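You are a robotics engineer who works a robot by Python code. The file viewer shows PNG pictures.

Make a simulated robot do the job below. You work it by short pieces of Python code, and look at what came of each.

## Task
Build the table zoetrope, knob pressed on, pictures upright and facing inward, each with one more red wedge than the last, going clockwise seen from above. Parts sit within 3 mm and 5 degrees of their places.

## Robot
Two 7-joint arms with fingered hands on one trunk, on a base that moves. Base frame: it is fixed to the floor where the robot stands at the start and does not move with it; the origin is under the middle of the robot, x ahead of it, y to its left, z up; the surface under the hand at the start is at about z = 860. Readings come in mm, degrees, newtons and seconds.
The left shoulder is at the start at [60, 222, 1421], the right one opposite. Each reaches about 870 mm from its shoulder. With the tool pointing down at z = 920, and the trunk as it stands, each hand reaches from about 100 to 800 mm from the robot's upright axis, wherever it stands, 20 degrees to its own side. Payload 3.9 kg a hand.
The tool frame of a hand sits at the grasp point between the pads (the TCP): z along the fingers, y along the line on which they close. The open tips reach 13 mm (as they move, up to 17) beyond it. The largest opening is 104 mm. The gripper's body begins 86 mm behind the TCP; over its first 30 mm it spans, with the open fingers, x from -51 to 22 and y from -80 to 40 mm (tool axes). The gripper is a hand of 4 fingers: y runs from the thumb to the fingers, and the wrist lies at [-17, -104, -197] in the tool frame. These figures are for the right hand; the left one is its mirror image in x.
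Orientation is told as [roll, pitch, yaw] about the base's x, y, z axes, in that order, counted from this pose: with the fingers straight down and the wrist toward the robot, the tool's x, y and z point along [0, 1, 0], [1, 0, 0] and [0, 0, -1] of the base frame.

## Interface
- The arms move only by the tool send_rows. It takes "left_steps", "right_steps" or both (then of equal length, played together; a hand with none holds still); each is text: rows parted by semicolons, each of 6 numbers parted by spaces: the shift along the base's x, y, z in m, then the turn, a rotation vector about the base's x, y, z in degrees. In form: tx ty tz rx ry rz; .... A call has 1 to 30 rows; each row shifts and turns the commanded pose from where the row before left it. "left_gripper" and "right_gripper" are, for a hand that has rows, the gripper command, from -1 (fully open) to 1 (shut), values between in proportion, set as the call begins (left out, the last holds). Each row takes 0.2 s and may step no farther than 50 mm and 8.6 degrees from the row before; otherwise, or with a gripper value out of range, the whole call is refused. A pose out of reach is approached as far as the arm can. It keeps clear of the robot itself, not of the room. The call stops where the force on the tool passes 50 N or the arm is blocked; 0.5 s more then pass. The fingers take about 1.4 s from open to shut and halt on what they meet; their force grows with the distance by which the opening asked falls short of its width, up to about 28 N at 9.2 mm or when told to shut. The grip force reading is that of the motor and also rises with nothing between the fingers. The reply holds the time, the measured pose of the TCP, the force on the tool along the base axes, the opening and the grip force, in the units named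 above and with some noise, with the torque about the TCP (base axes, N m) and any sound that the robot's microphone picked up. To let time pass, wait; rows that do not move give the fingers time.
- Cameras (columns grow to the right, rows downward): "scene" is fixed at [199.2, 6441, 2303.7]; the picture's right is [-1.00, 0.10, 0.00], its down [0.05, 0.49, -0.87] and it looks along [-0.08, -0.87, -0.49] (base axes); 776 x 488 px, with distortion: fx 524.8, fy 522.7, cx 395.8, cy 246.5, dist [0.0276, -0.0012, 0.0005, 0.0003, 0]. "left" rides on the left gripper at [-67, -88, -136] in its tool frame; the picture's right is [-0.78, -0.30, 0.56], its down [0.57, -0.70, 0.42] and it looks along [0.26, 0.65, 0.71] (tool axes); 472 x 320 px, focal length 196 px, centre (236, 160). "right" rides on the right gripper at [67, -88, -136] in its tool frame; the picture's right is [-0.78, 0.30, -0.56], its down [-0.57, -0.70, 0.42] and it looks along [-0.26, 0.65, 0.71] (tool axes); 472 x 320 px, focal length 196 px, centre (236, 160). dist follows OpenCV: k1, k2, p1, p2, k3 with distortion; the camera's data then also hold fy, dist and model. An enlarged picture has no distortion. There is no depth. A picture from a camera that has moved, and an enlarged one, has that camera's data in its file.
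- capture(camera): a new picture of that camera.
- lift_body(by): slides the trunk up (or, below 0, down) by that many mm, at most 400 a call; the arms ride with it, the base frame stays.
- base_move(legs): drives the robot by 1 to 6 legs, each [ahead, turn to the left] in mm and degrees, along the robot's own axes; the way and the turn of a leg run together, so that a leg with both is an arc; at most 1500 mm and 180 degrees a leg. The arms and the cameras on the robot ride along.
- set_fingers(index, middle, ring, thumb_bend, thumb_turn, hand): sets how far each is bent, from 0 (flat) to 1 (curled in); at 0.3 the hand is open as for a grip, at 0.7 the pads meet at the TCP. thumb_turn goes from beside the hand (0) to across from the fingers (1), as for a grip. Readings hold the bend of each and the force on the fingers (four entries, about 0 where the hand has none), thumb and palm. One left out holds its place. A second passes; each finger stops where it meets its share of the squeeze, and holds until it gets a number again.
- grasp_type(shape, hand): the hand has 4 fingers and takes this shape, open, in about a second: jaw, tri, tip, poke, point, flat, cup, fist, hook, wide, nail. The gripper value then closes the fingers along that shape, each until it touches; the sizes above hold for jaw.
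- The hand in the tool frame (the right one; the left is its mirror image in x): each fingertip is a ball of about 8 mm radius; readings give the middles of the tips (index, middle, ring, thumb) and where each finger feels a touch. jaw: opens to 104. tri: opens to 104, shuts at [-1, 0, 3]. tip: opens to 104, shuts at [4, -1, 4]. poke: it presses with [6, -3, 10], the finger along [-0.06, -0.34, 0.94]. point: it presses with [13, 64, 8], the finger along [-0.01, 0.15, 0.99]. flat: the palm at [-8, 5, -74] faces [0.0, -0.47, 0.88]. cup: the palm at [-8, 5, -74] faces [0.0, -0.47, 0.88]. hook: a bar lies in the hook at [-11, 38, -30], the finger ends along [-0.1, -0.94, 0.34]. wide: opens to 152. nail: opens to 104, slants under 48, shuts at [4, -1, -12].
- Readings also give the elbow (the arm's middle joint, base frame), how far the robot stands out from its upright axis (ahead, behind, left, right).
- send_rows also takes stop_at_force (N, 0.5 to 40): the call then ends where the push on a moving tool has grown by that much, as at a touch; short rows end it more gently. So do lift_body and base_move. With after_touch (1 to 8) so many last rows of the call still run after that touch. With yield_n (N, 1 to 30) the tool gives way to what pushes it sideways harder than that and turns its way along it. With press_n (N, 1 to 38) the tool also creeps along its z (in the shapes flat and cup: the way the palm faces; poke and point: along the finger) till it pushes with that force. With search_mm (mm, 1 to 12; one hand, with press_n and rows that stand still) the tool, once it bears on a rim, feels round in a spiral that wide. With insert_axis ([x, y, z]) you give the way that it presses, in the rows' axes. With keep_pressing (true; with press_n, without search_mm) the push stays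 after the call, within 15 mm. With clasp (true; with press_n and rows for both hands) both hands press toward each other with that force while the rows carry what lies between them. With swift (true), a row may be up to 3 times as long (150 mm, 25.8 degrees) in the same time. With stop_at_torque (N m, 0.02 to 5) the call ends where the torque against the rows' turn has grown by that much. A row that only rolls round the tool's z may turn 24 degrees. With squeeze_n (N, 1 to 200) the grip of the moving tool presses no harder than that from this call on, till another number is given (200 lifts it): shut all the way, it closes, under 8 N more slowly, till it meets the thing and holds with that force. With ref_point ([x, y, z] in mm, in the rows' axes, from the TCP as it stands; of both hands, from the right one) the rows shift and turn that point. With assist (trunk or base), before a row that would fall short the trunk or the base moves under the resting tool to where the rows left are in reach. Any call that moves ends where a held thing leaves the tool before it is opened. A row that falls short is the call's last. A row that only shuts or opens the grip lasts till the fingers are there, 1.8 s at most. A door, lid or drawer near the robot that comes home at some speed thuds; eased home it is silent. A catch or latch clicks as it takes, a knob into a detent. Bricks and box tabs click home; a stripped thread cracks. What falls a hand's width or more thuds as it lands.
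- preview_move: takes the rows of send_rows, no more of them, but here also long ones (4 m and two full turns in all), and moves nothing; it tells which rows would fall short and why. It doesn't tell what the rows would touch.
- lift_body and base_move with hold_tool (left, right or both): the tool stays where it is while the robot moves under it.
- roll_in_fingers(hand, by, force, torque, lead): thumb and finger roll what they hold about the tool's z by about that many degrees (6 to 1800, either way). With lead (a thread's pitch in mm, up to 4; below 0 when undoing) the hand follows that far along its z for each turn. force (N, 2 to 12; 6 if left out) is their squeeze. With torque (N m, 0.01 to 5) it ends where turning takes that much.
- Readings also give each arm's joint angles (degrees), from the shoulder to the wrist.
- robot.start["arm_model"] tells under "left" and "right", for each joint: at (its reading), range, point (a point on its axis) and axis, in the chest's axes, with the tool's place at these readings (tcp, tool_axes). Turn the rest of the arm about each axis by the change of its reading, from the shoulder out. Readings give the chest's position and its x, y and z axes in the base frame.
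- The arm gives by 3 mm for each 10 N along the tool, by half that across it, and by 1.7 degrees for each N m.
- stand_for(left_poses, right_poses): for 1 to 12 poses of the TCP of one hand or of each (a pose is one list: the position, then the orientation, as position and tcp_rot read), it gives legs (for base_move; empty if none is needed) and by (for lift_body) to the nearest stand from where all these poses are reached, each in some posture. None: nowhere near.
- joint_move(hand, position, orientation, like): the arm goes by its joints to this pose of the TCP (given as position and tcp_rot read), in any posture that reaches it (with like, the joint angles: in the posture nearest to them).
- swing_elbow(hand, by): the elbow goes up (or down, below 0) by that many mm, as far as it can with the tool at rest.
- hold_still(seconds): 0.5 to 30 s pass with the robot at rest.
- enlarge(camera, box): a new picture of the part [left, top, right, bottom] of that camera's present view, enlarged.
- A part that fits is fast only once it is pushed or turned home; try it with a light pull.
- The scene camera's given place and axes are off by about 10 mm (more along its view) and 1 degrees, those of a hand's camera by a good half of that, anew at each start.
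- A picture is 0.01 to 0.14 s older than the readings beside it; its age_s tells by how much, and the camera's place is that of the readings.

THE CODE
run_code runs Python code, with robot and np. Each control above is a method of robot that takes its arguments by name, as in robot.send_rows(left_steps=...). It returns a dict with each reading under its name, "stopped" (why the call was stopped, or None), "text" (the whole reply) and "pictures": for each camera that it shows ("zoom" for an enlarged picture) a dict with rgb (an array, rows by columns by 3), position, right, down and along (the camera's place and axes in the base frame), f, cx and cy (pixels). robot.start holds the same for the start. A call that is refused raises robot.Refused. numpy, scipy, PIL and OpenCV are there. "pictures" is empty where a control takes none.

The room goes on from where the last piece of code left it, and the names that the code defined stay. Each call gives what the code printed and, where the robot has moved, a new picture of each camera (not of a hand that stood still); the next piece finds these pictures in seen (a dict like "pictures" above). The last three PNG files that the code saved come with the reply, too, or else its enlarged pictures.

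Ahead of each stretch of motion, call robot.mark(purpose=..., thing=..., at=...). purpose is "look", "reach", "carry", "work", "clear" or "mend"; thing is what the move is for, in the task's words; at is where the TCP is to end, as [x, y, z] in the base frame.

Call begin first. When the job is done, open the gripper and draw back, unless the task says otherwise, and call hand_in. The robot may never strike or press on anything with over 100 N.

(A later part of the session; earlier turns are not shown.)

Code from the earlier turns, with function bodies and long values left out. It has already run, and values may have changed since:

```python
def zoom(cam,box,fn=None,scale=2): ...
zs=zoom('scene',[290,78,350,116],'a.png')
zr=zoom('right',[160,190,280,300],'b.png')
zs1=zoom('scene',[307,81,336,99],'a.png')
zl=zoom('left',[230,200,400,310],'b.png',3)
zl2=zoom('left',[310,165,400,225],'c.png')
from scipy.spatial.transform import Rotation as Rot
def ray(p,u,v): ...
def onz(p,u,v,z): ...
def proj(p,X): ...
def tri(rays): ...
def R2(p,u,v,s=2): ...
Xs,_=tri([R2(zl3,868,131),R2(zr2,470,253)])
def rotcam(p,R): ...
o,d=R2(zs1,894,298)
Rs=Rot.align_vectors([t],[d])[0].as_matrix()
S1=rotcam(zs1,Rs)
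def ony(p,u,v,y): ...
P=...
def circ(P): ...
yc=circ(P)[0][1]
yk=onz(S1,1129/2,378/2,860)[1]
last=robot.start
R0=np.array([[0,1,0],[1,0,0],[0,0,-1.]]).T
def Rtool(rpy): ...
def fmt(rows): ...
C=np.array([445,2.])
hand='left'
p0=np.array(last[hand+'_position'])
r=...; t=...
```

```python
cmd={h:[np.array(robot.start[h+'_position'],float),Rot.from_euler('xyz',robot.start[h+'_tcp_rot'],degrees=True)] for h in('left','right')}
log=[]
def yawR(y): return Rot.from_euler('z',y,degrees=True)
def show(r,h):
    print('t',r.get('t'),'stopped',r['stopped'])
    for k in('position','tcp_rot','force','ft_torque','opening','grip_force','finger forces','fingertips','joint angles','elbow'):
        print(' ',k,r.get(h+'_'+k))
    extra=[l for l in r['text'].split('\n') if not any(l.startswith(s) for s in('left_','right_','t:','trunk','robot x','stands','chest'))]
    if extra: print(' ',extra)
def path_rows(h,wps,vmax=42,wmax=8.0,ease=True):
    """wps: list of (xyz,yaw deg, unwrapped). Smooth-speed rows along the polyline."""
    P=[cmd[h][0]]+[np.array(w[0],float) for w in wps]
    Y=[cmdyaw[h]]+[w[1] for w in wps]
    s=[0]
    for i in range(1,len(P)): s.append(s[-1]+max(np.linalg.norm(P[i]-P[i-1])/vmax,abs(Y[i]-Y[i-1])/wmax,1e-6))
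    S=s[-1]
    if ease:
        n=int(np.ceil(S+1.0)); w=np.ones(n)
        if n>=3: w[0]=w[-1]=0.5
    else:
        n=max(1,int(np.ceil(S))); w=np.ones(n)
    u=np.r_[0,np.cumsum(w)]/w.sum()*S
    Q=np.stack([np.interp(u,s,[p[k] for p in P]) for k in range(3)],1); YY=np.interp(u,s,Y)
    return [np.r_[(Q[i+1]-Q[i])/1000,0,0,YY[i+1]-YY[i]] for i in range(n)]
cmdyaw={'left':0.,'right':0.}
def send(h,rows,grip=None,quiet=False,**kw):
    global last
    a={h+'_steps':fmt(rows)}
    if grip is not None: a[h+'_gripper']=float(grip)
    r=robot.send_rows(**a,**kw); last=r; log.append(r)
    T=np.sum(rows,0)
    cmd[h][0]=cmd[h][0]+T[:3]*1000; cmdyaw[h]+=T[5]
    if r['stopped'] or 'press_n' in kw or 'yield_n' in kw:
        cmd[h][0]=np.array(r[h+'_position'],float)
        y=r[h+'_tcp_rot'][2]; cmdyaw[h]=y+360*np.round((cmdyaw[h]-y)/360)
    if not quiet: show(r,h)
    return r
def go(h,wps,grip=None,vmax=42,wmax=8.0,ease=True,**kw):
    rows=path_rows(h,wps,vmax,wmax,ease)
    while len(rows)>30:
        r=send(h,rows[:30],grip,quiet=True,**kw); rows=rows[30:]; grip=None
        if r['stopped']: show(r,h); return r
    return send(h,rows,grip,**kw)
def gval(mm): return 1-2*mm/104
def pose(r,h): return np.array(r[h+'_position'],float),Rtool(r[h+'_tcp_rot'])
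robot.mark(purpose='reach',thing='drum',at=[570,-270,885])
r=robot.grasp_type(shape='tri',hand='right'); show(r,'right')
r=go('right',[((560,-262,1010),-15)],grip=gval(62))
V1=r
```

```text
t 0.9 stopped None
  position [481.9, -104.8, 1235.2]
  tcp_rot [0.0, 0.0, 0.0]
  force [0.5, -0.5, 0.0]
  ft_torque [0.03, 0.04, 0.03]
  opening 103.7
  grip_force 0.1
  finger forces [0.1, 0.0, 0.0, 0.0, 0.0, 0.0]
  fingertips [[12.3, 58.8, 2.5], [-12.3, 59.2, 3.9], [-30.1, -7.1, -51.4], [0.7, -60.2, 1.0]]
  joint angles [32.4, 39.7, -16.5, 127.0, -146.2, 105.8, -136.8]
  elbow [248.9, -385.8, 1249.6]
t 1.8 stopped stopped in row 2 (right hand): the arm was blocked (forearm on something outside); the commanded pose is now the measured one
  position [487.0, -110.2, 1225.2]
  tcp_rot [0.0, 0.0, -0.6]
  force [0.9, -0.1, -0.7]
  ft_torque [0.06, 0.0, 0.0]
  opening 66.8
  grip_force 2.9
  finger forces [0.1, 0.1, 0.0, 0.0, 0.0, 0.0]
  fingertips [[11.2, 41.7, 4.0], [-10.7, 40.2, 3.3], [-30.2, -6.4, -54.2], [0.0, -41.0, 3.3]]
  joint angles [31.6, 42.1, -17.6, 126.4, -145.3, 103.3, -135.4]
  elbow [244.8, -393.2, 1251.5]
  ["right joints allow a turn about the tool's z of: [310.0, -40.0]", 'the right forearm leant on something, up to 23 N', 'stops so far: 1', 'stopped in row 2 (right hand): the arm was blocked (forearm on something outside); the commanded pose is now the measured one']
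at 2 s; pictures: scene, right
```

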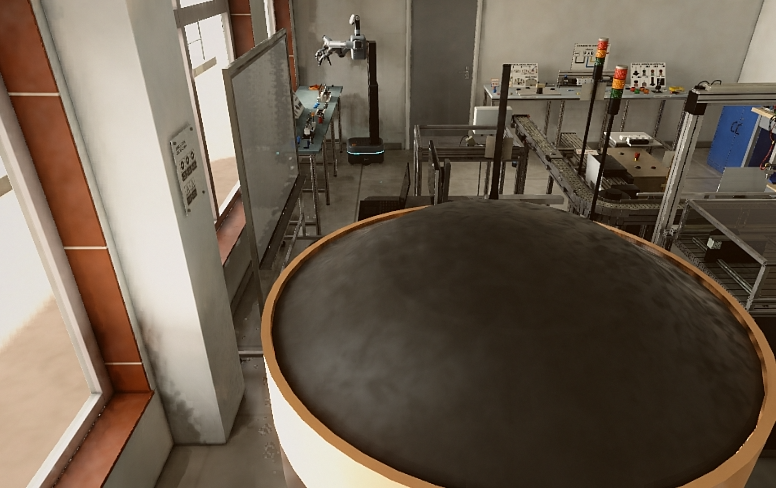

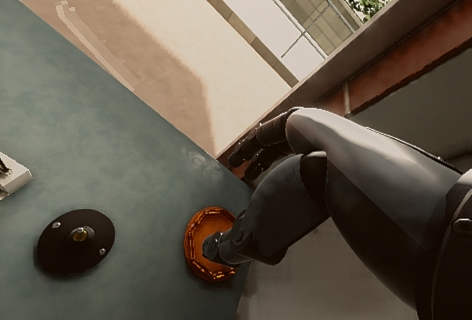

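```python
print(V1['text'])
zw=zoom('scene',[280,0,440,175],'a.png')
print(zw['f'],zw['cx'],zw['cy'])
zw2=zoom('right',[200,60,472,320],'b.png')
print(zw2['f'],zw2['cx'],zw2['cy'])
zw3=zoom('scene',[310,5,390,70],'c.png')
```

```text
t: 1.8
left_position: [427.4, 270.2, 1229.8]
left_tcp_rot: [0.0, 0.0, 0.0]
left_force: [0.8, 0.0, 0.1]
left_ft_torque: [0.0, 0.02, 0.0]
left_opening: 103.8
left_grip_force: 0.1
left_shape: jaw
left_bend: [0.3, 0.3, 0.3, 0.3, 0.98]
left_finger forces: [0.0, 0.0, 0.0, 0.0, 0.0, 0.0]
left_fingertips: [[-12.5, 59.2, 2.6], [11.1, 60.3, 4.6], [35.6, 59.6, 0.5], [-0.4, -60.0, 1.1]]
left_joint angles: [-27.6, 97.9, 30.2, 131.2, -106.0, 58.3, -135.4]
left_elbow: [68.3, 510.4, 1470.4]
right_position: [487.0, -110.2, 1225.2]
right_tcp_rot: [0.0, 0.0, -0.6]
right_force: [0.9, -0.1, -0.7]
right_ft_torque: [0.06, 0.0, 0.0]
right_opening: 66.8
right_grip_force: 2.9
right_shape: tri
right_bend: [0.44, 0.45, 0.95, 0.44, 0.99]
right_finger forces: [0.1, 0.1, 0.0, 0.0, 0.0, 0.0]
right_fingertips: [[11.2, 41.7, 4.0], [-10.7, 40.2, 3.3], [-30.2, -6.4, -54.2], [0.0, -41.0, 3.3]]
right_joint angles: [31.6, 42.1, -17.6, 126.4, -145.3, 103.3, -135.4]
right_elbow: [244.8, -393.2, 1251.5]
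right joints allow a turn about the tool's z of: [310.0, -40.0]
the right forearm leant on something, up to 23 N
trunk travel left (down, up): [-872.0, 68.0]
robot x, y, heading: [1.7, -0.7, -0.2]
stands out: [558.0, 235.0, 584.0, 469.0]
chest position: [0.8, 1.8, 1419.8]
chest axes: [[1.0, 0.0004, -0.0004], [-0.0004, 1.0, -0.001], [0.0004, 0.001, 1.0]]
stops so far: 1
stopped in row 2 (right hand): the arm was blocked (forearm on something outside); the commanded pose is now the measured one
1465.7 487.7 687.6
241.2 181.5 123.1
at 2 s; pictures: a.png, b.png, c.png
```

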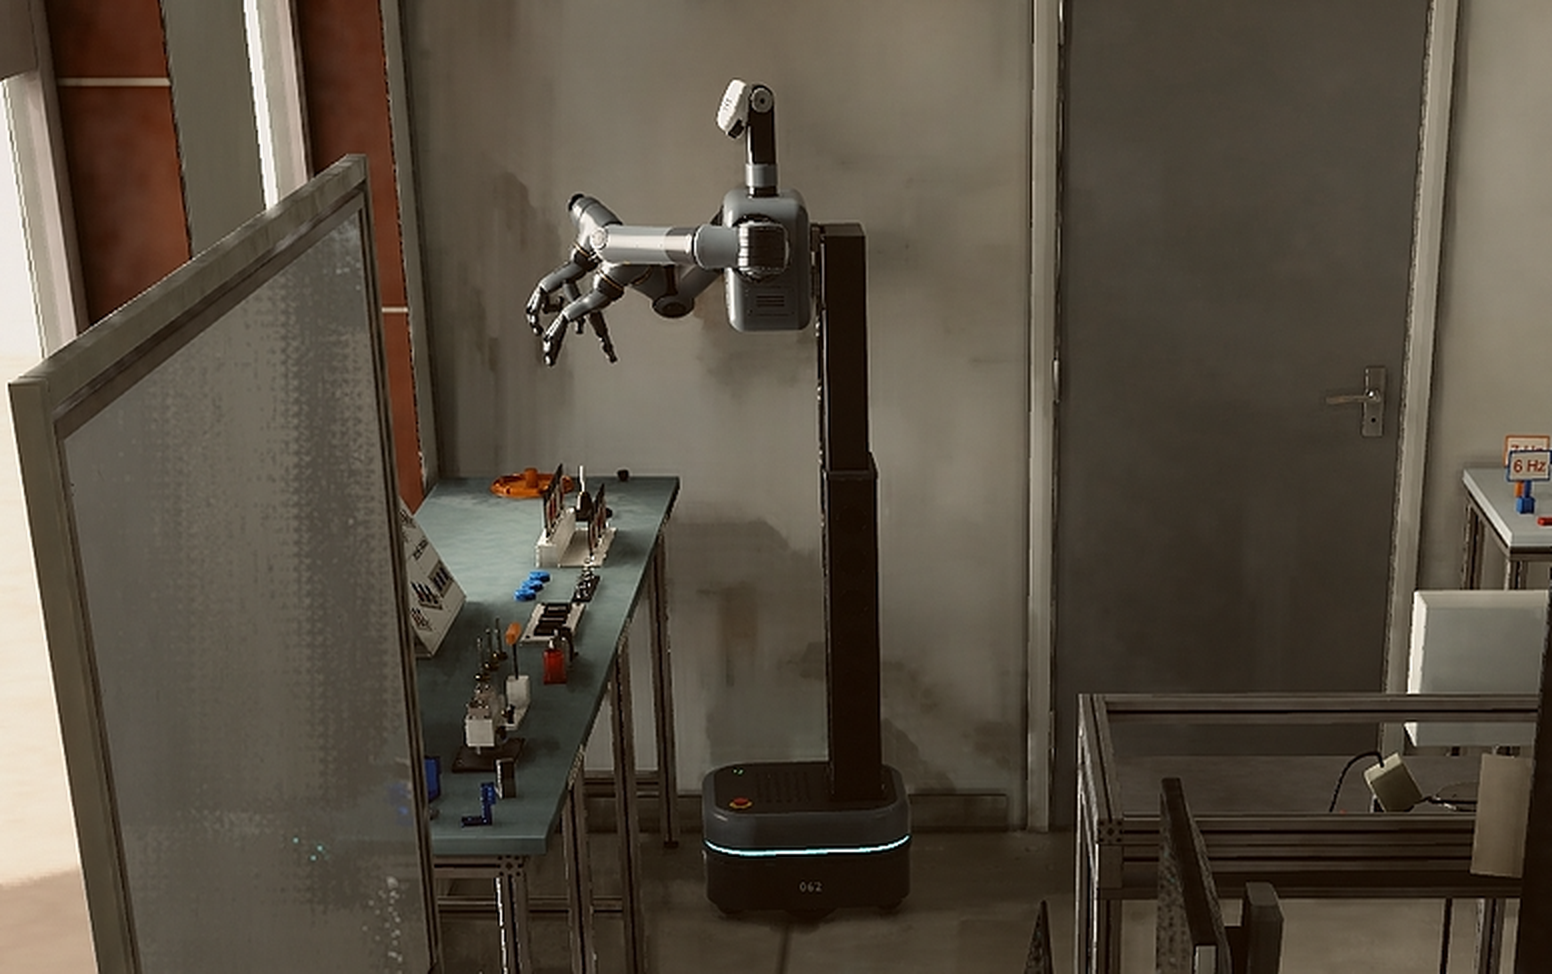

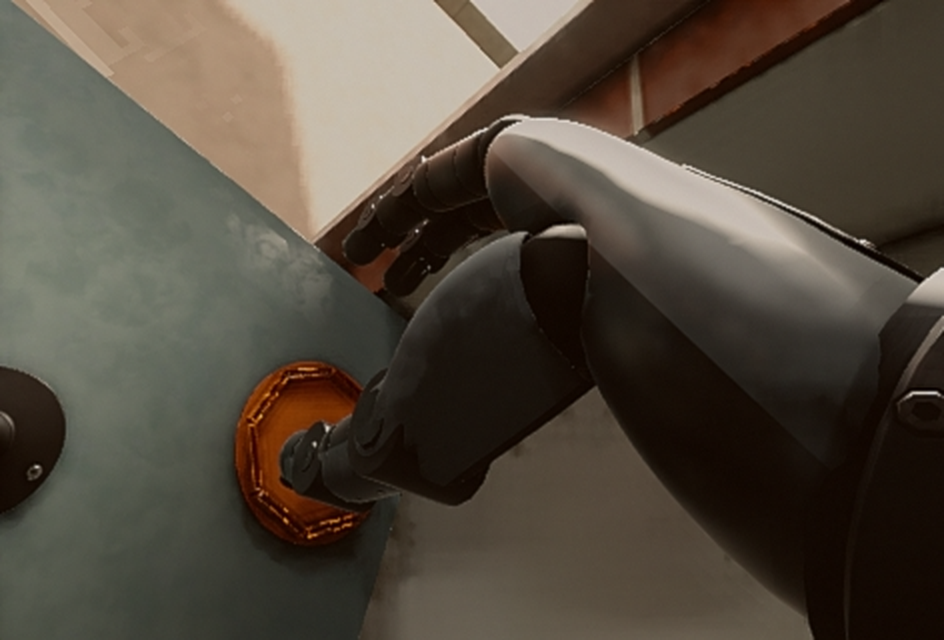

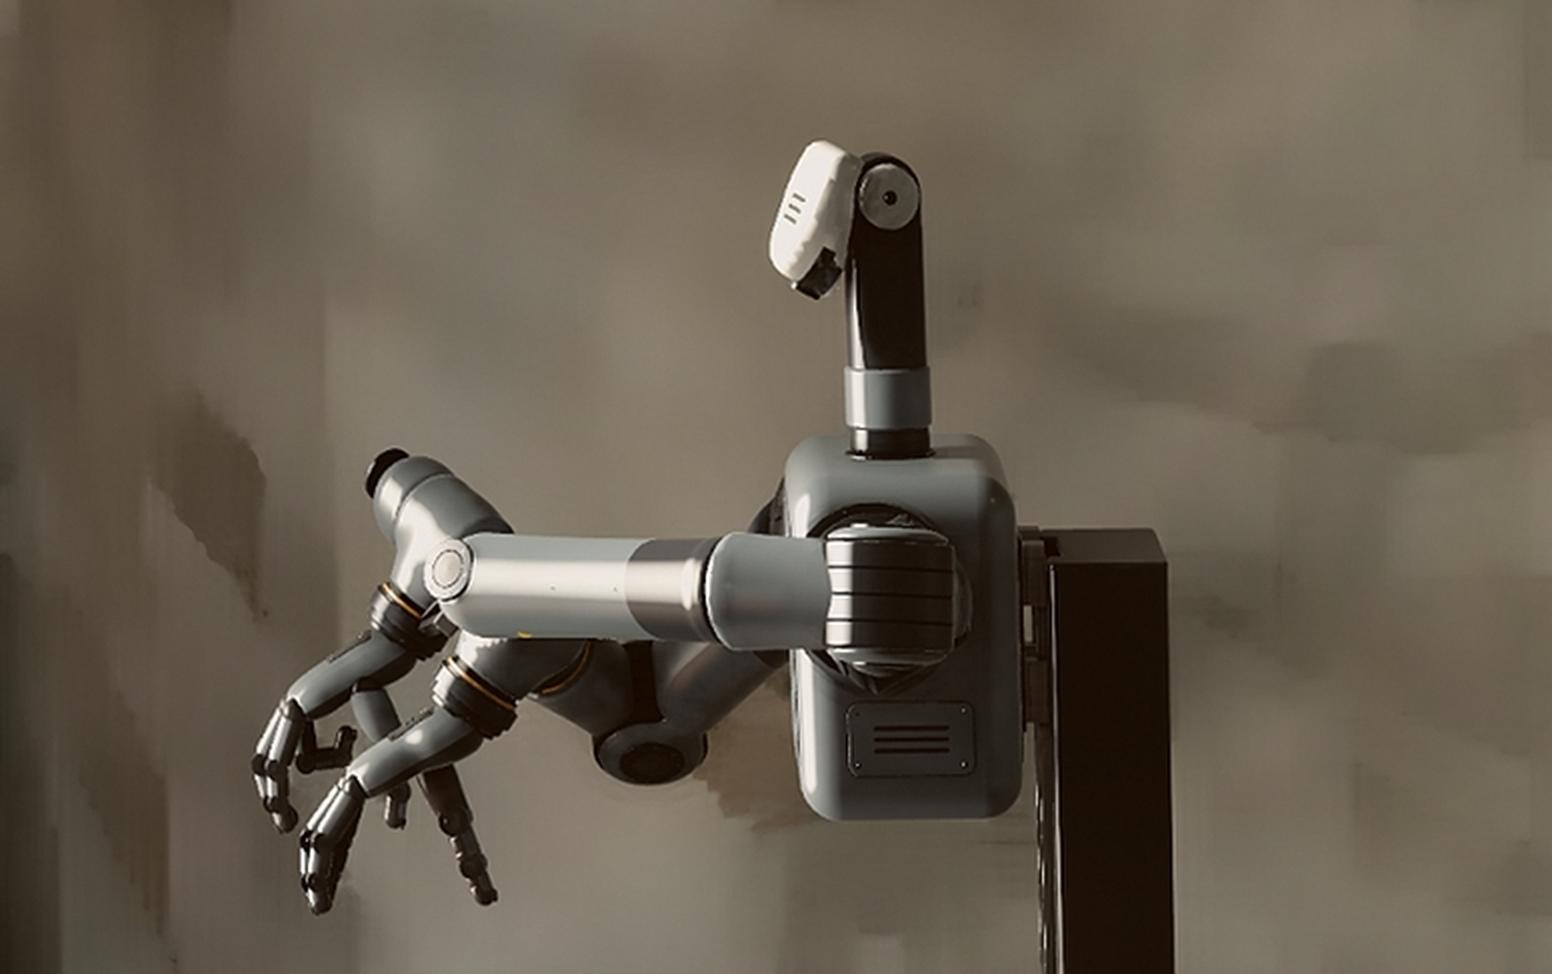

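```python
Sw=rotcam(zw,Rs)
print('wall foot',onz(Sw,960/2,830/2,0),onz(Sw,600/2,830/2,0),'base',onz(Sw,705/2,905/2,30),onz(Sw,908/2,905/2,30),'leg',onz(Sw,672/2,845/2,0),onz(Sw,632/2,935/2,0))
print('table edge',onz(Sw,678/2,478/2,860),onz(Sw,547/2,838/2,860))
pr=V1['pictures']['right'] if 'right' in V1['pictures'] else seen['right']
print('table end',onz(zw2,400/2,500/2,860),onz(zw2,360/2,635/2,860),onz(zw2,405/2,318/2,860),onz(zw2,100/2,80/2,860))
AM=robot.start['arm_model']
def fk(h,q,chest=np.array([0.6,0.9,1419.1])):
    m=AM[h]; R=np.eye(3); t=np.zeros(3); pts=[];axs=[]
    for i in range(7):
        a=np.array(m['axis'][i]);a=a/np.linalg.norm(a);p=np.array(m['point'][i])
        pts.append(R@p+t+chest);axs.append(R@a)
        Ri=Rot.from_rotvec(a*np.radians(q[i]-m['at'][i])).as_matrix()
        t=R@(p-Ri@p)+t; R=R@Ri
    return R@np.array(m['tcp'])+t+chest,R@np.array(m['tool_axes']).T,np.array(pts),np.array(axs)
def jac(h,q):
    p,R,pts,axs=fk(h,q)
    return np.vstack([np.cross(axs,p-pts).T/1000,axs.T])
q0=np.array(robot.start['right_joint angles']);q1=np.array(V1['right_joint angles'])
print(fk('right',q1)[0],fk('right',q1)[2][3])
J=jac('right',q0);n=np.linalg.svd(J)[2][-1];print('null',n,'null part',n@(q1-q0),'dq',q1-q0)
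def ik(h,p,yaw,qs,it=60,chest=np.array([0.6,0.9,1419.1])):
    q=np.array(qs,float);Rt=yawR(yaw).as_matrix()@R0
    for i in range(it):
        pp,R,_,_=fk(h,q,chest)
        e=np.r_[(p-pp)/1000,Rot.from_matrix(Rt@R.T).as_rotvec()]
        if np.linalg.norm(e)<1e-5: break
        J=jac(h,q);dq=J.T@np.linalg.solve(J@J.T+1e-5*np.eye(6),e)
        dq*=min(1,0.3/np.abs(dq).max()); q+=np.degrees(dq)
    return q,np.linalg.norm(e)
def margin(h,q):
    r=np.array(AM[h]['range']);return np.minimum(q-r[:,0],r[:,1]-q)
def manifold(h,p,yaw,qs,steps=12,d=8,chest=np.array([0.6,0.9,1419.1])):
    q,e=ik(h,np.array(p,float),yaw,qs,chest=chest);out=[q]
    for sg in(1,-1):
        qq=q.copy();nprev=None
        for k in range(steps):
            n=np.linalg.svd(jac(h,qq))[2][-1]
            if nprev is None: n=n*sg*np.sign(n[1])
            elif n@nprev<0: n=-n
            nprev=n; qq,e=ik(h,np.array(p,float),yaw,qq+n*d,chest=chest)
            out.append(qq) if sg>0 else out.insert(0,qq)
    return out
for name,p,yaw in [('now',(487,-110,1225),0),('drum',(570,-270,885),0),('drum',(570,-270,885),-30),('spindle',(445,2,1000),20),('knob',(367,-328,875),0),('knob',(367,-328,875),-30)]:
    print(name,p,yaw)
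    for q in manifold('right',p,yaw,q1,steps=7,d=14):
        if margin('right',q).min()>-5: print('   ',q.round(0),'elbow',fk('right',q)[2][3].round(0),'margin',margin('right',q).min().round(0),margin('right',q).argmin()+1)
```

```text
wall foot [-393.05 -391.93    0.  ] [ 476.93 -476.45    0.  ] base [229.01 158.77  30.  ] [-223.87  202.61   30.  ] leg [ 303.1  -348.14    0.  ] [392.62 252.78   0.  ]
table edge [ 245.3 -339.3  860. ] [ 452.26 2135.73  860.  ]
table end [ 565.57 -393.76  860.  ] [ 434.56 -382.93  860.  ] [ 789.46 -333.06  860.  ] [822.58 159.33 860.  ]
[ 486.63 -110.08 1225.42] [ 244.77 -392.46 1253.35]
null [ 0.28  0.54 -0.32 -0.06  0.47 -0.27  0.48] null part 3.235048423002734 dq [-0.8  2.4 -1.1 -0.6  0.9 -2.5  1.4]
now (487, -110, 1225) 0
    [  22.   19.   -6.  130. -166.  111. -158.] elbow [ 213. -302. 1176.] margin -2.0 5
    [  24.   27.   -9.  128. -159.  109. -150.] elbow [ 224. -336. 1197.] margin 5.0 5
    [  28.   35.  -13.  127. -152.  106. -143.] elbow [ 235. -367. 1223.] margin 9.0 6
    [  31.   42.  -17.  126. -145.  103. -136.] elbow [ 244. -393. 1253.] margin 12.0 6
    [  36.   50.  -23.  126. -139.   98. -130.] elbow [ 251. -415. 1287.] margin 17.0 6
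    [  41.   56.  -29.  125. -134.   94. -124.] elbow [ 257. -431. 1323.] margin 19.0 4
    [  48.   62.  -36.  125. -129.   89. -119.] elbow [ 261. -442. 1360.] margin 19.0 4
    [  55.   67.  -44.  125. -125.   85. -115.] elbow [ 264. -448. 1394.] margin 19.0 4
    [  63.   71.  -53.  125. -122.   80. -112.] elbow [ 266. -449. 1426.] margin 19.0 4
    [  71.   74.  -62.  125. -120.   76. -109.] elbow [ 267. -448. 1455.] margin 19.0 4
    [  80.   75.  -72.  125. -118.   72. -106.] elbow [ 267. -444. 1482.] margin 19.0 4
drum (570, -270, 885) 0
    [   7.   29.  -10.   76. -153.   43. -174.] elbow [ 139. -356. 1170.] margin -2.0 7
    [  10.   36.  -18.   76. -150.   41. -166.] elbow [ 151. -380. 1188.] margin 6.0 7
    [  14.   42.  -27.   75. -148.   39. -159.] elbow [ 165. -400. 1208.] margin 13.0 7
    [  18.   47.  -36.   75. -146.   36. -151.] elbow [ 181. -414. 1229.] margin 18.0 5
    [  24.   51.  -45.   75. -144.   34. -144.] elbow [ 198. -424. 1250.] margin 20.0 5
    [  29.   54.  -55.   76. -143.   32. -136.] elbow [ 216. -430. 1271.] margin 21.0 5
    [  36.   56.  -65.   76. -143.   30. -129.] elbow [ 233. -432. 1290.] margin 21.0 5
    [  42.   58.  -74.   76. -144.   28. -121.] elbow [ 250. -430. 1309.] margin 20.0 5
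    [  49.   58.  -84.   76. -144.   27. -113.] elbow [ 266. -425. 1326.] margin 20.0 5
    [  55.   57.  -93.   76. -146.   25. -105.] elbow [ 282. -418. 1343.] margin 18.0 5
drum (570, -270, 885) -30
    [  24.   44.  -42.   79. -166.   58. -107.] elbow [ 206. -400. 1230.] margin -2.0 5
    [  30.   48.  -52.   79. -162.   57. -101.] elbow [ 225. -407. 1251.] margin 2.0 5
    [  36.   50.  -62.   78. -158.   55.  -95.] elbow [ 244. -410. 1273.] margin 6.0 5
    [  43.   52.  -72.   78. -155.   53.  -89.] elbow [ 263. -409. 1293.] margin 9.0 5
    [  49.   52.  -82.   77. -151.   52.  -83.] elbow [ 281. -404. 1313.] margin 13.0 5
    [  56.   52.  -92.   77. -148.   49.  -78.] elbow [ 299. -395. 1332.] margin 16.0 5
spindle (445, 2, 1000) 20
    [  13.   28.  -39.  113. -168.   70. -149.] elbow [ 162. -337. 1167.] margin -4.0 5
    [  20.   33.  -45.  112. -164.   69. -141.] elbow [ 193. -357. 1190.] margin -0.0 5
    [  27.   38.  -52.  112. -161.   68. -134.] elbow [ 223. -370. 1216.] margin 3.0 5
    [  35.   42.  -60.  112. -159.   66. -126.] elbow [ 252. -377. 1245.] margin 5.0 5
    [  43.   44.  -67.  112. -156.   64. -119.] elbow [ 278. -378. 1274.] margin 8.0 5
    [  51.   45.  -76.  111. -154.   62. -112.] elbow [ 301. -373. 1305.] margin 10.0 5
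    [  60.   45.  -84.  111. -152.   60. -105.] elbow [ 322. -364. 1335.] margin 12.0 5
    [  68.   44.  -92.  111. -150.   58.  -98.] elbow [ 340. -350. 1366.] margin 14.0 5
    [  76.   42. -100.  110. -149.   55.  -90.] elbow [ 355. -331. 1396.] margin 15.0 5
knob (367, -328, 875) 0
    [ -29.   41.   -4.  102. -146.   32. -175.] elbow [ -44. -402. 1219.] margin -3.0 7
    [ -27.   48.   -9.  103. -148.   30. -165.] elbow [ -28. -428. 1237.] margin 7.0 7
    [ -25.   54.  -14.  104. -152.   29. -155.] elbow [ -11. -449. 1255.] margin 12.0 5
    [ -22.   60.  -19.  104. -155.   28. -144.] elbow [   8. -465. 1271.] margin 9.0 5
    [ -18.   65.  -25.  105. -160.   28. -134.] elbow [  27. -478. 1287.] margin 4.0 5
    [ -13.   69.  -32.  106. -164.   28. -125.] elbow [  47. -487. 1302.] margin 0.0 5
    [  -8.   73.  -39.  108. -168.   29. -115.] elbow [  67. -494. 1315.] margin -4.0 5
knob (367, -328, 875) -30
at 2 s; pictures: none, as the robot has not moved
```

```python
zb=zoom('scene',[305,125,395,180],'a.png')
Sb=rotcam(zb,Rs)
zb2=zoom('left',[330,225,472,320],'b.png')
for hd in (0,-10):
  for by in (180,220,260):
    Rb=yawR(hd).as_matrix(); b=np.array([0,by,0])
    print('--- base y',by,'heading',hd)
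    for name,p,yaw in [('drum',(570,-270,885),-20),('knob',(367,-328,875),-30),('knob',(367,-328,875),-50),('spindle',(445,2,960),0),('card',(500,415,990),-5),('card',(400,185,950),-5)]:
        pl=Rb.T@(np.array(p)-b)
        qs=[q for q in manifold('right',pl,yaw-hd,[40,55,-65,90,-140,50,-120],steps=9,d=12) if margin('right',q).min()>3 and np.linalg.norm(fk('right',q)[0]-pl)<1]
        if not qs: print(name,'none');continue
        E=np.array([Rb@fk('right',q)[2][3]+b for q in qs]); cl=E[:,1]+445+0.085*E[:,0]-76
        print(name,yaw,'n',len(qs),'wall clearance',cl.min().round(0),cl.max().round(0),'best margin',max(margin('right',q).min() for q in qs).round(0),'q4',qs[len(qs)//2][3].round(0))
```

```text
--- base y 180 heading 0
drum -20 n 17 wall clearance 110.0 178.0 best margin 37.0 q4 61.0
knob -30 n 6 wall clearance 52.0 99.0 best margin 17.0 q4 90.0
knob none
spindle 0 n 10 wall clearance 99.0 202.0 best margin 4.0 q4 117.0
card -5 n 9 wall clearance 484.0 548.0 best margin 12.0 q4 44.0
card -5 n 7 wall clearance 263.0 413.0 best margin 24.0 q4 105.0
--- base y 220 heading 0
drum -20 n 15 wall clearance 151.0 182.0 best margin 37.0 q4 52.0
knob -30 n 8 wall clearance 89.0 125.0 best margin 26.0 q4 83.0
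knob -50 n 12 wall clearance 92.0 163.0 best margin 7.0 q4 88.0
spindle 0 n 12 wall clearance 122.0 177.0 best margin 6.0 q4 116.0
card -5 n 9 wall clearance 479.0 566.0 best margin 21.0 q4 57.0
card -5 n 6 wall clearance 283.0 418.0 best margin 22.0 q4 109.0
--- base y 260 heading 0
drum none
knob -30 n 10 wall clearance 130.0 151.0 best margin 36.0 q4 75.0
knob -50 n 14 wall clearance 132.0 192.0 best margin 13.0 q4 81.0
spindle 0 n 13 wall clearance 149.0 242.0 best margin 11.0 q4 114.0
card -5 n 9 wall clearance 476.0 584.0 best margin 28.0 q4 68.0
card -5 n 5 wall clearance 306.0 421.0 best margin 16.0 q4 114.0
--- base y 180 heading -10
drum -20 n 14 wall clearance 123.0 182.0 best margin 43.0 q4 50.0
knob -30 n 11 wall clearance 42.0 141.0 best margin 15.0 q4 87.0
knob -50 n 12 wall clearance 48.0 102.0 best margin 6.0 q4 91.0
spindle 0 n 12 wall clearance 103.0 235.0 best margin 9.0 q4 109.0
card none
card -5 n 7 wall clearance 257.0 399.0 best margin 26.0 q4 98.0
--- base y 220 heading -10
drum -20 n 9 wall clearance 165.0 176.0 best margin 14.0 q4 42.0
knob -30 n 12 wall clearance 82.0 145.0 best margin 25.0 q4 80.0
knob -50 n 16 wall clearance 86.0 137.0 best margin 9.0 q4 85.0
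spindle 0 n 16 wall clearance 124.0 238.0 best margin 9.0 q4 110.0
card -5 n 5 wall clearance 495.0 526.0 best margin 7.0 q4 44.0
card -5 n 7 wall clearance 260.0 407.0 best margin 23.0 q4 103.0
--- base y 260 heading -10
drum none
knob -30 n 12 wall clearance 123.0 156.0 best margin 35.0 q4 72.0
knob -50 n 19 wall clearance 125.0 230.0 best margin 14.0 q4 77.0
spindle 0 n 15 wall clearance 149.0 232.0 best margin 13.0 q4 108.0
card -5 n 9 wall clearance 485.0 572.0 best margin 16.0 q4 56.0
card -5 n 6 wall clearance 280.0 412.0 best margin 20.0 q4 107.0
at 2 s; pictures: a.png, b.png
```

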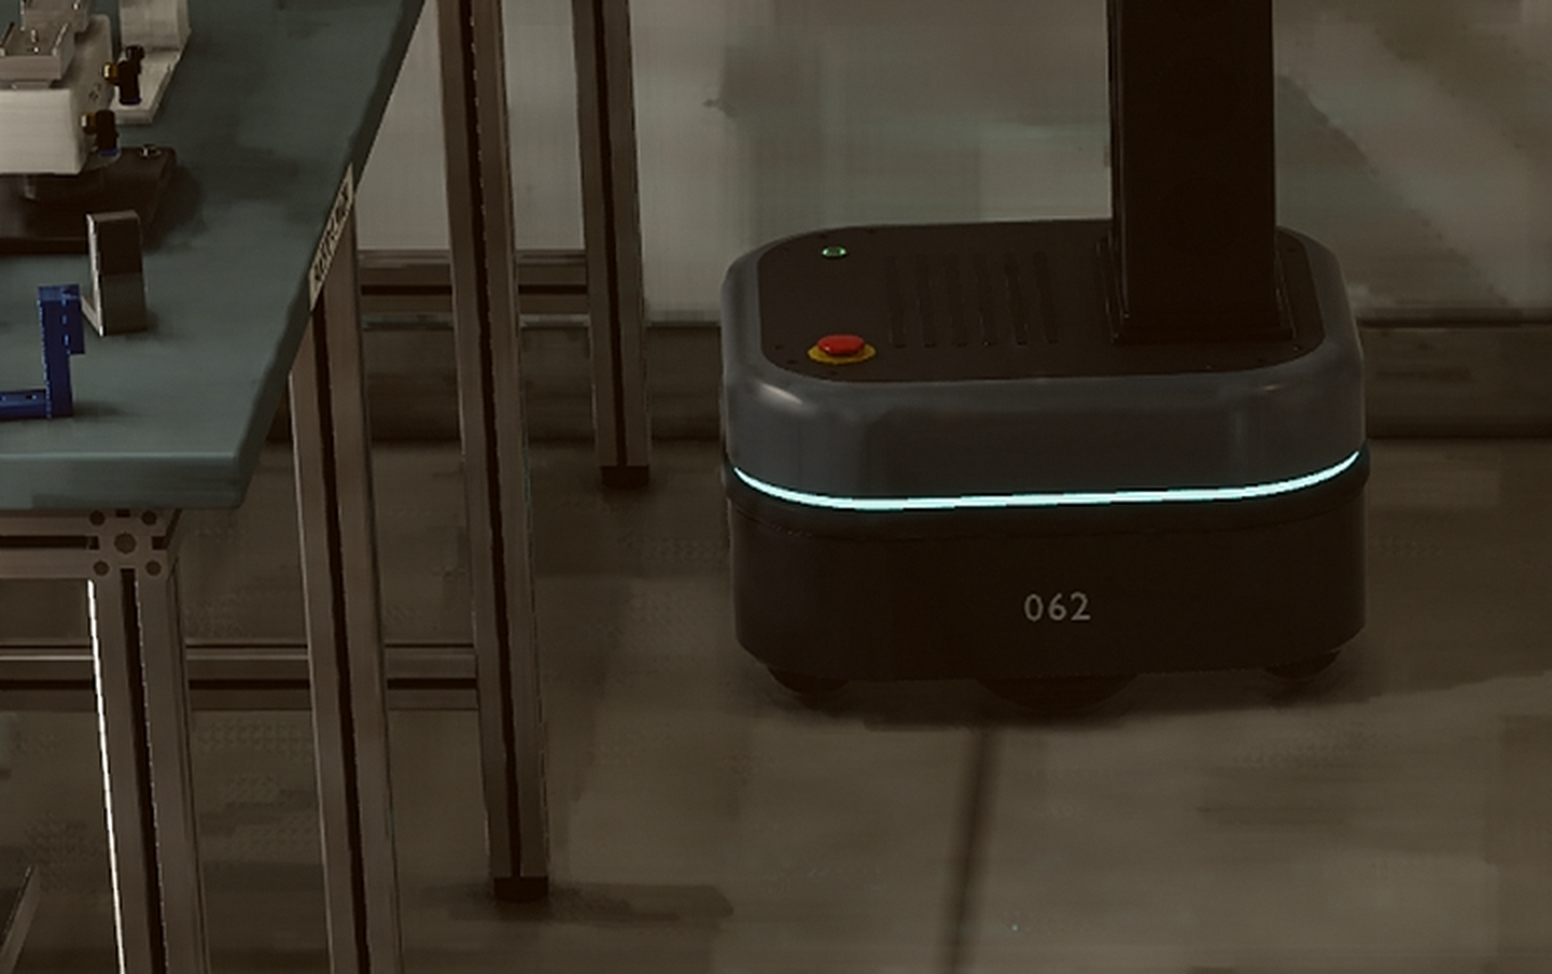

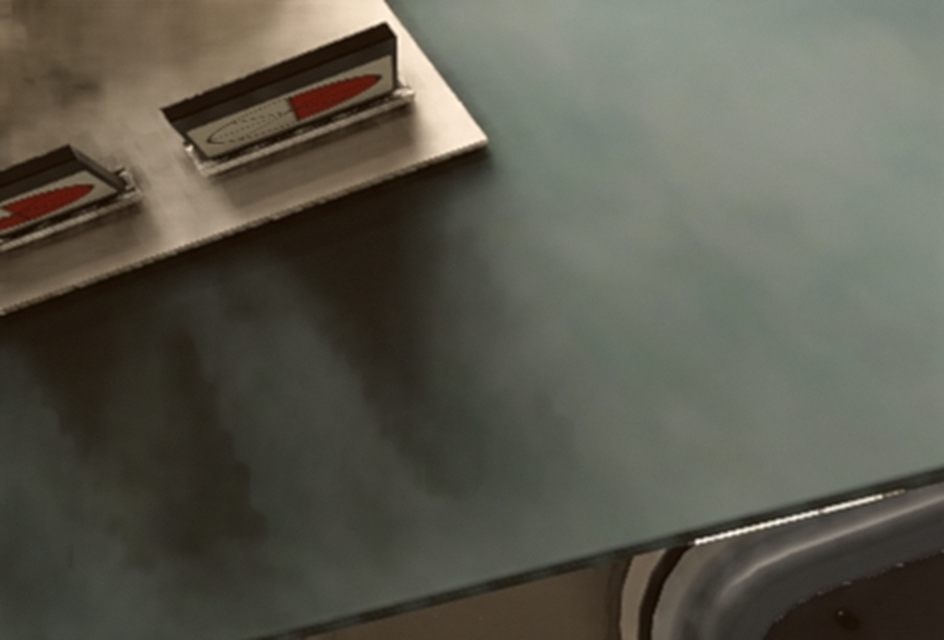

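```python
print('legs',onz(Sb,521/2,900/2,0),onz(Sb,626/2,488/2,0))
def best(h,p,yaw,b,hd=0,dz=0,seed=[40,55,-65,100,-140,60,-120]):
    Rb=yawR(hd).as_matrix();pl=Rb.T@(np.array(p,float)-np.array([b[0],b[1],dz]))
    qs=[q for q in manifold(h,pl,yaw-hd,seed,steps=12,d=12) if np.linalg.norm(fk(h,q)[0]-pl)<1]
    if not qs: return 'none'
    m=[margin(h,q).min() for q in qs]; q=qs[int(np.argmax(m))]
    E=Rb@fk(h,q)[2][3]+[b[0],b[1],dz]
    return f"m={max(m):4.0f} j{margin(h,q).argmin()+1} n_ok={sum(np.array(m)>3):2d} q={q.round(0)} E={E.round(0)}"
for dz in(0,-100,60):
    print('trunk',dz)
    for phi in(40,17,-5,-27,-50,-95):
        for z in (990,1090):
            t=np.r_[C+78*np.array([np.cos(np.radians(phi)),np.sin(np.radians(phi))]),z]
            print('  ',phi,z,best('right',t,phi,(0,210),0,dz))
```

```text
legs [378.82 537.23   0.  ] [ 305.04 -321.72    0.  ]
trunk 0
   40 990 m=  28 j3 n_ok=10 q=[  83.   63. -119.   98. -119.    8. -143.] E=[ 307. -201. 1453.]
   40 1090 m=   1 j7 n_ok= 0 q=[  92.   76. -118.  108.  -91.   15. -171.] E=[ 263. -233. 1500.]
   17 990 m=  28 j5 n_ok=16 q=[  33.   66.  -57.  102. -136.   40. -142.] E=[ 210. -253. 1324.]
   17 1090 m=  32 j4 n_ok=19 q=[  89.   77. -110.  112. -124.   31. -121.] E=[ 259. -236. 1497.]
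   -5 990 m=  18 j5 n_ok=18 q=[  72.   67. -102.  106. -146.   45.  -88.] E=[ 285. -223. 1425.]
   -5 1090 m=  29 j4 n_ok=20 q=[  94.   75. -114.  115. -132.   44.  -92.] E=[ 267. -226. 1510.]
   -27 990 m=  24 j3 n_ok=15 q=[  89.   58. -123.  104. -139.   52.  -58.] E=[ 326. -175. 1470.]
   -27 1090 m=  29 j4 n_ok=17 q=[  92.   75. -111.  115. -130.   60.  -75.] E=[ 271. -225. 1504.]
   -50 990 m=  31 j5 n_ok=13 q=[  80.   61. -112.  104. -133.   68.  -50.] E=[ 313. -195. 1442.]
   -50 1090 m=  30 j4 n_ok=16 q=[  96.   71. -116.  114. -123.   71.  -57.] E=[ 284. -211. 1513.]
   -95 990 m=  32 j6 n_ok=13 q=[  76.   59. -109.   98. -112.   83.  -22.] E=[ 316. -190. 1423.]
   -95 1090 m=  27 j6 n_ok=10 q=[  92.   68. -113.  109. -103.   88.  -25.] E=[ 295. -205. 1496.]
trunk -100
   40 990 m=   1 j7 n_ok= 0 q=[  92.   76. -118.  108.  -91.   15. -171.] E=[ 263. -233. 1400.]
   40 1090 m=  -6 j7 n_ok= 0 q=[  59.   86.  -65.  114.  -90.   42. -178.] E=[ 207. -274. 1352.]
   17 990 m=  32 j4 n_ok=19 q=[  89.   77. -110.  112. -124.   31. -121.] E=[ 259. -236. 1397.]
   17 1090 m=  27 j4 n_ok=18 q=[ 104.   86. -113.  117. -104.   36. -137.] E=[ 218. -248. 1439.]
   -5 990 m=  29 j4 n_ok=20 q=[  94.   75. -114.  115. -132.   44.  -92.] E=[ 267. -226. 1410.]
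   -5 1090 m=  25 j4 n_ok=21 q=[ 110.   85. -117.  119. -114.   48. -107.] E=[ 222. -239. 1454.]
   -27 990 m=  29 j4 n_ok=17 q=[  92.   75. -111.  115. -130.   60.  -75.] E=[ 271. -225. 1404.]
   -27 1090 m=  24 j4 n_ok=19 q=[ 108.   83. -114.  120. -117.   63.  -87.] E=[ 228. -237. 1452.]
   -50 990 m=  30 j4 n_ok=16 q=[  96.   71. -116.  114. -123.   71.  -57.] E=[ 284. -211. 1413.]
   -50 1090 m=  25 j4 n_ok=16 q=[ 113.   80. -120.  119. -112.   74.  -67.] E=[ 240. -223. 1465.]
   -95 990 m=  27 j6 n_ok=10 q=[  92.   68. -113.  109. -103.   88.  -25.] E=[ 295. -205. 1396.]
   -95 1090 m=  21 j3 n_ok= 8 q=[ 116.   73. -126.  114.  -92.   90.  -31.] E=[ 261. -200. 1475.]
trunk 60
   40 990 m=  33 j7 n_ok= 8 q=[  71.   58. -112.   90. -128.    8. -139.] E=[ 311. -194. 1460.]
   40 1090 m=  21 j3 n_ok=10 q=[  93.   65. -126.  102. -109.    7. -148.] E=[ 302. -199. 1552.]
   17 990 m=  23 j5 n_ok=13 q=[  26.   57.  -52.   94. -141.   37. -147.] E=[ 197. -234. 1335.]
   17 1090 m=  33 j5 n_ok=19 q=[  42.   72.  -63.  107. -131.   41. -138.] E=[ 220. -261. 1425.]
   -5 990 m=  10 j5 n_ok=16 q=[  60.   61.  -95.   97. -154.   44.  -88.] E=[ 285. -216. 1432.]
   -5 1090 m=  23 j5 n_ok=19 q=[  82.   70. -108.  110. -141.   45.  -88.] E=[ 284. -222. 1525.]
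   -27 990 m=  20 j5 n_ok=11 q=[  83.   50. -125.   96. -144.   50.  -51.] E=[ 344. -149. 1490.]
   -27 1090 m=  27 j5 n_ok=16 q=[  87.   67. -114.  110. -137.   57.  -68.] E=[ 297. -208. 1536.]
   -50 990 m=  28 j5 n_ok=12 q=[  75.   53. -114.   95. -136.   64.  -46.] E=[ 328. -173. 1464.]
   -50 1090 m=  34 j5 n_ok=14 q=[  84.   66. -111.  108. -130.   70.  -54.] E=[ 299. -208. 1525.]
   -95 990 m=  36 j3 n_ok=14 q=[  71.   52. -111.   89. -114.   78.  -21.] E=[ 327. -169. 1446.]
   -95 1090 m=  32 j3 n_ok=12 q=[  86.   61. -115.  103. -106.   82.  -22.] E=[ 316. -189. 1524.]
at 2 s; pictures: none, as the robot has not moved
```

```python
robot.mark(purpose='mend',thing='drum',at=[517,105,1225])
r=robot.base_move(legs=[[0,82],[217,0],[0,-82]]); last=r; V2=r
print(r['text'])
```

```text
t: 10.5
left_position: [473.2, 473.6, 1229.6]
left_tcp_rot: [0.0, 0.0, -1.3]
left_force: [1.0, -0.4, 0.3]
left_ft_torque: [0.02, -0.01, 0.03]
left_opening: 103.7
left_grip_force: 0.1
left_shape: jaw
left_bend: [0.3, 0.3, 0.3, 0.3, 0.98]
left_finger forces: [0.0, 0.0, 0.1, 0.0, 0.0, 0.1]
left_fingertips: [[-12.5, 59.2, 2.6], [11.1, 60.3, 4.6], [35.6, 59.6, 0.5], [-0.4, -60.0, 1.1]]
left_joint angles: [-27.5, 97.8, 30.1, 131.3, -106.1, 58.4, -135.3]
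left_elbow: [121.1, 719.0, 1468.1]
right_position: [522.4, 92.8, 1225.7]
right_tcp_rot: [-0.1, 0.2, -2.2]
right_force: [0.1, -0.6, 0.3]
right_ft_torque: [0.03, 0.0, 0.03]
right_opening: 62.3
right_grip_force: 0.0
right_shape: tri
right_bend: [0.46, 0.46, 0.95, 0.46, 0.99]
right_finger forces: [0.0, 0.0, 0.0, 0.0, 0.0, 0.1]
right_fingertips: [[10.2, 38.2, 4.2], [-11.0, 40.0, 4.5], [-30.2, -6.4, -54.2], [-0.1, -39.3, 3.2]]
right_joint angles: [31.7, 42.3, -17.6, 126.5, -145.1, 103.2, -135.3]
right_elbow: [273.7, -186.3, 1255.0]
trunk travel left (down, up): [-872.0, 68.0]
robot x, y, heading: [39.8, 214.9, -1.4]
stands out: [557.0, 243.0, 583.0, 470.0]
chest position: [39.1, 215.1, 1418.0]
chest axes: [[0.9997, -0.024, -0.0001], [0.024, 0.9997, -0.0004], [0.0001, 0.0004, 1.0]]
stops so far: 1
at 11 s; pictures: scene, right, left
```

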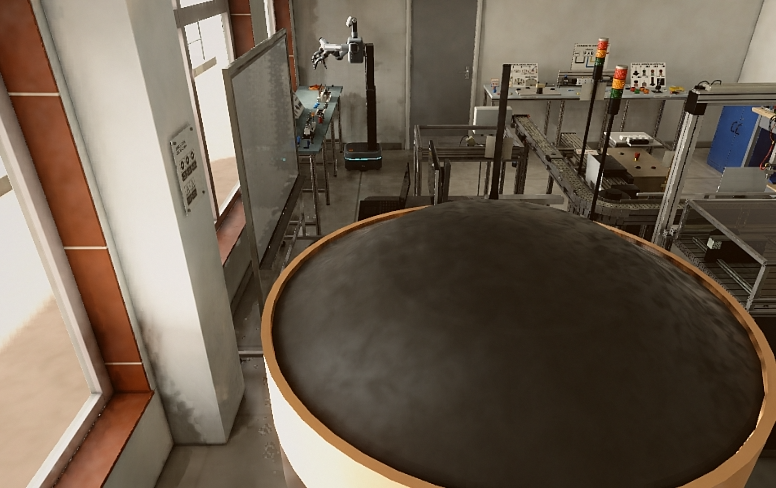

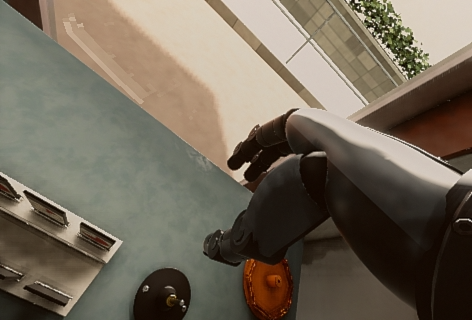

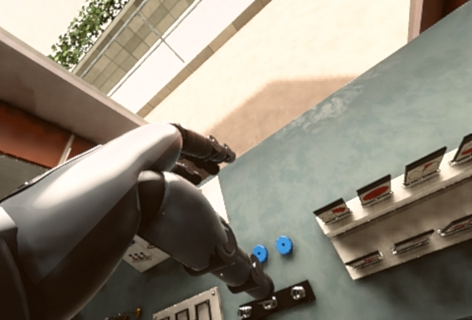

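```python
for h in('left','right'):
    cmd[h][0]=np.array(r[h+'_position'],float); cmdyaw[h]=r[h+'_tcp_rot'][2]
A1=zoom('right',[125,260,213,320],'a.png',3)
A2=zoom('right',[225,255,321,320],'b.png',3)
A3=zoom('right',[10,185,140,315],'c.png',3)
```

```text
at 11 s; pictures: a.png, b.png, c.png
```

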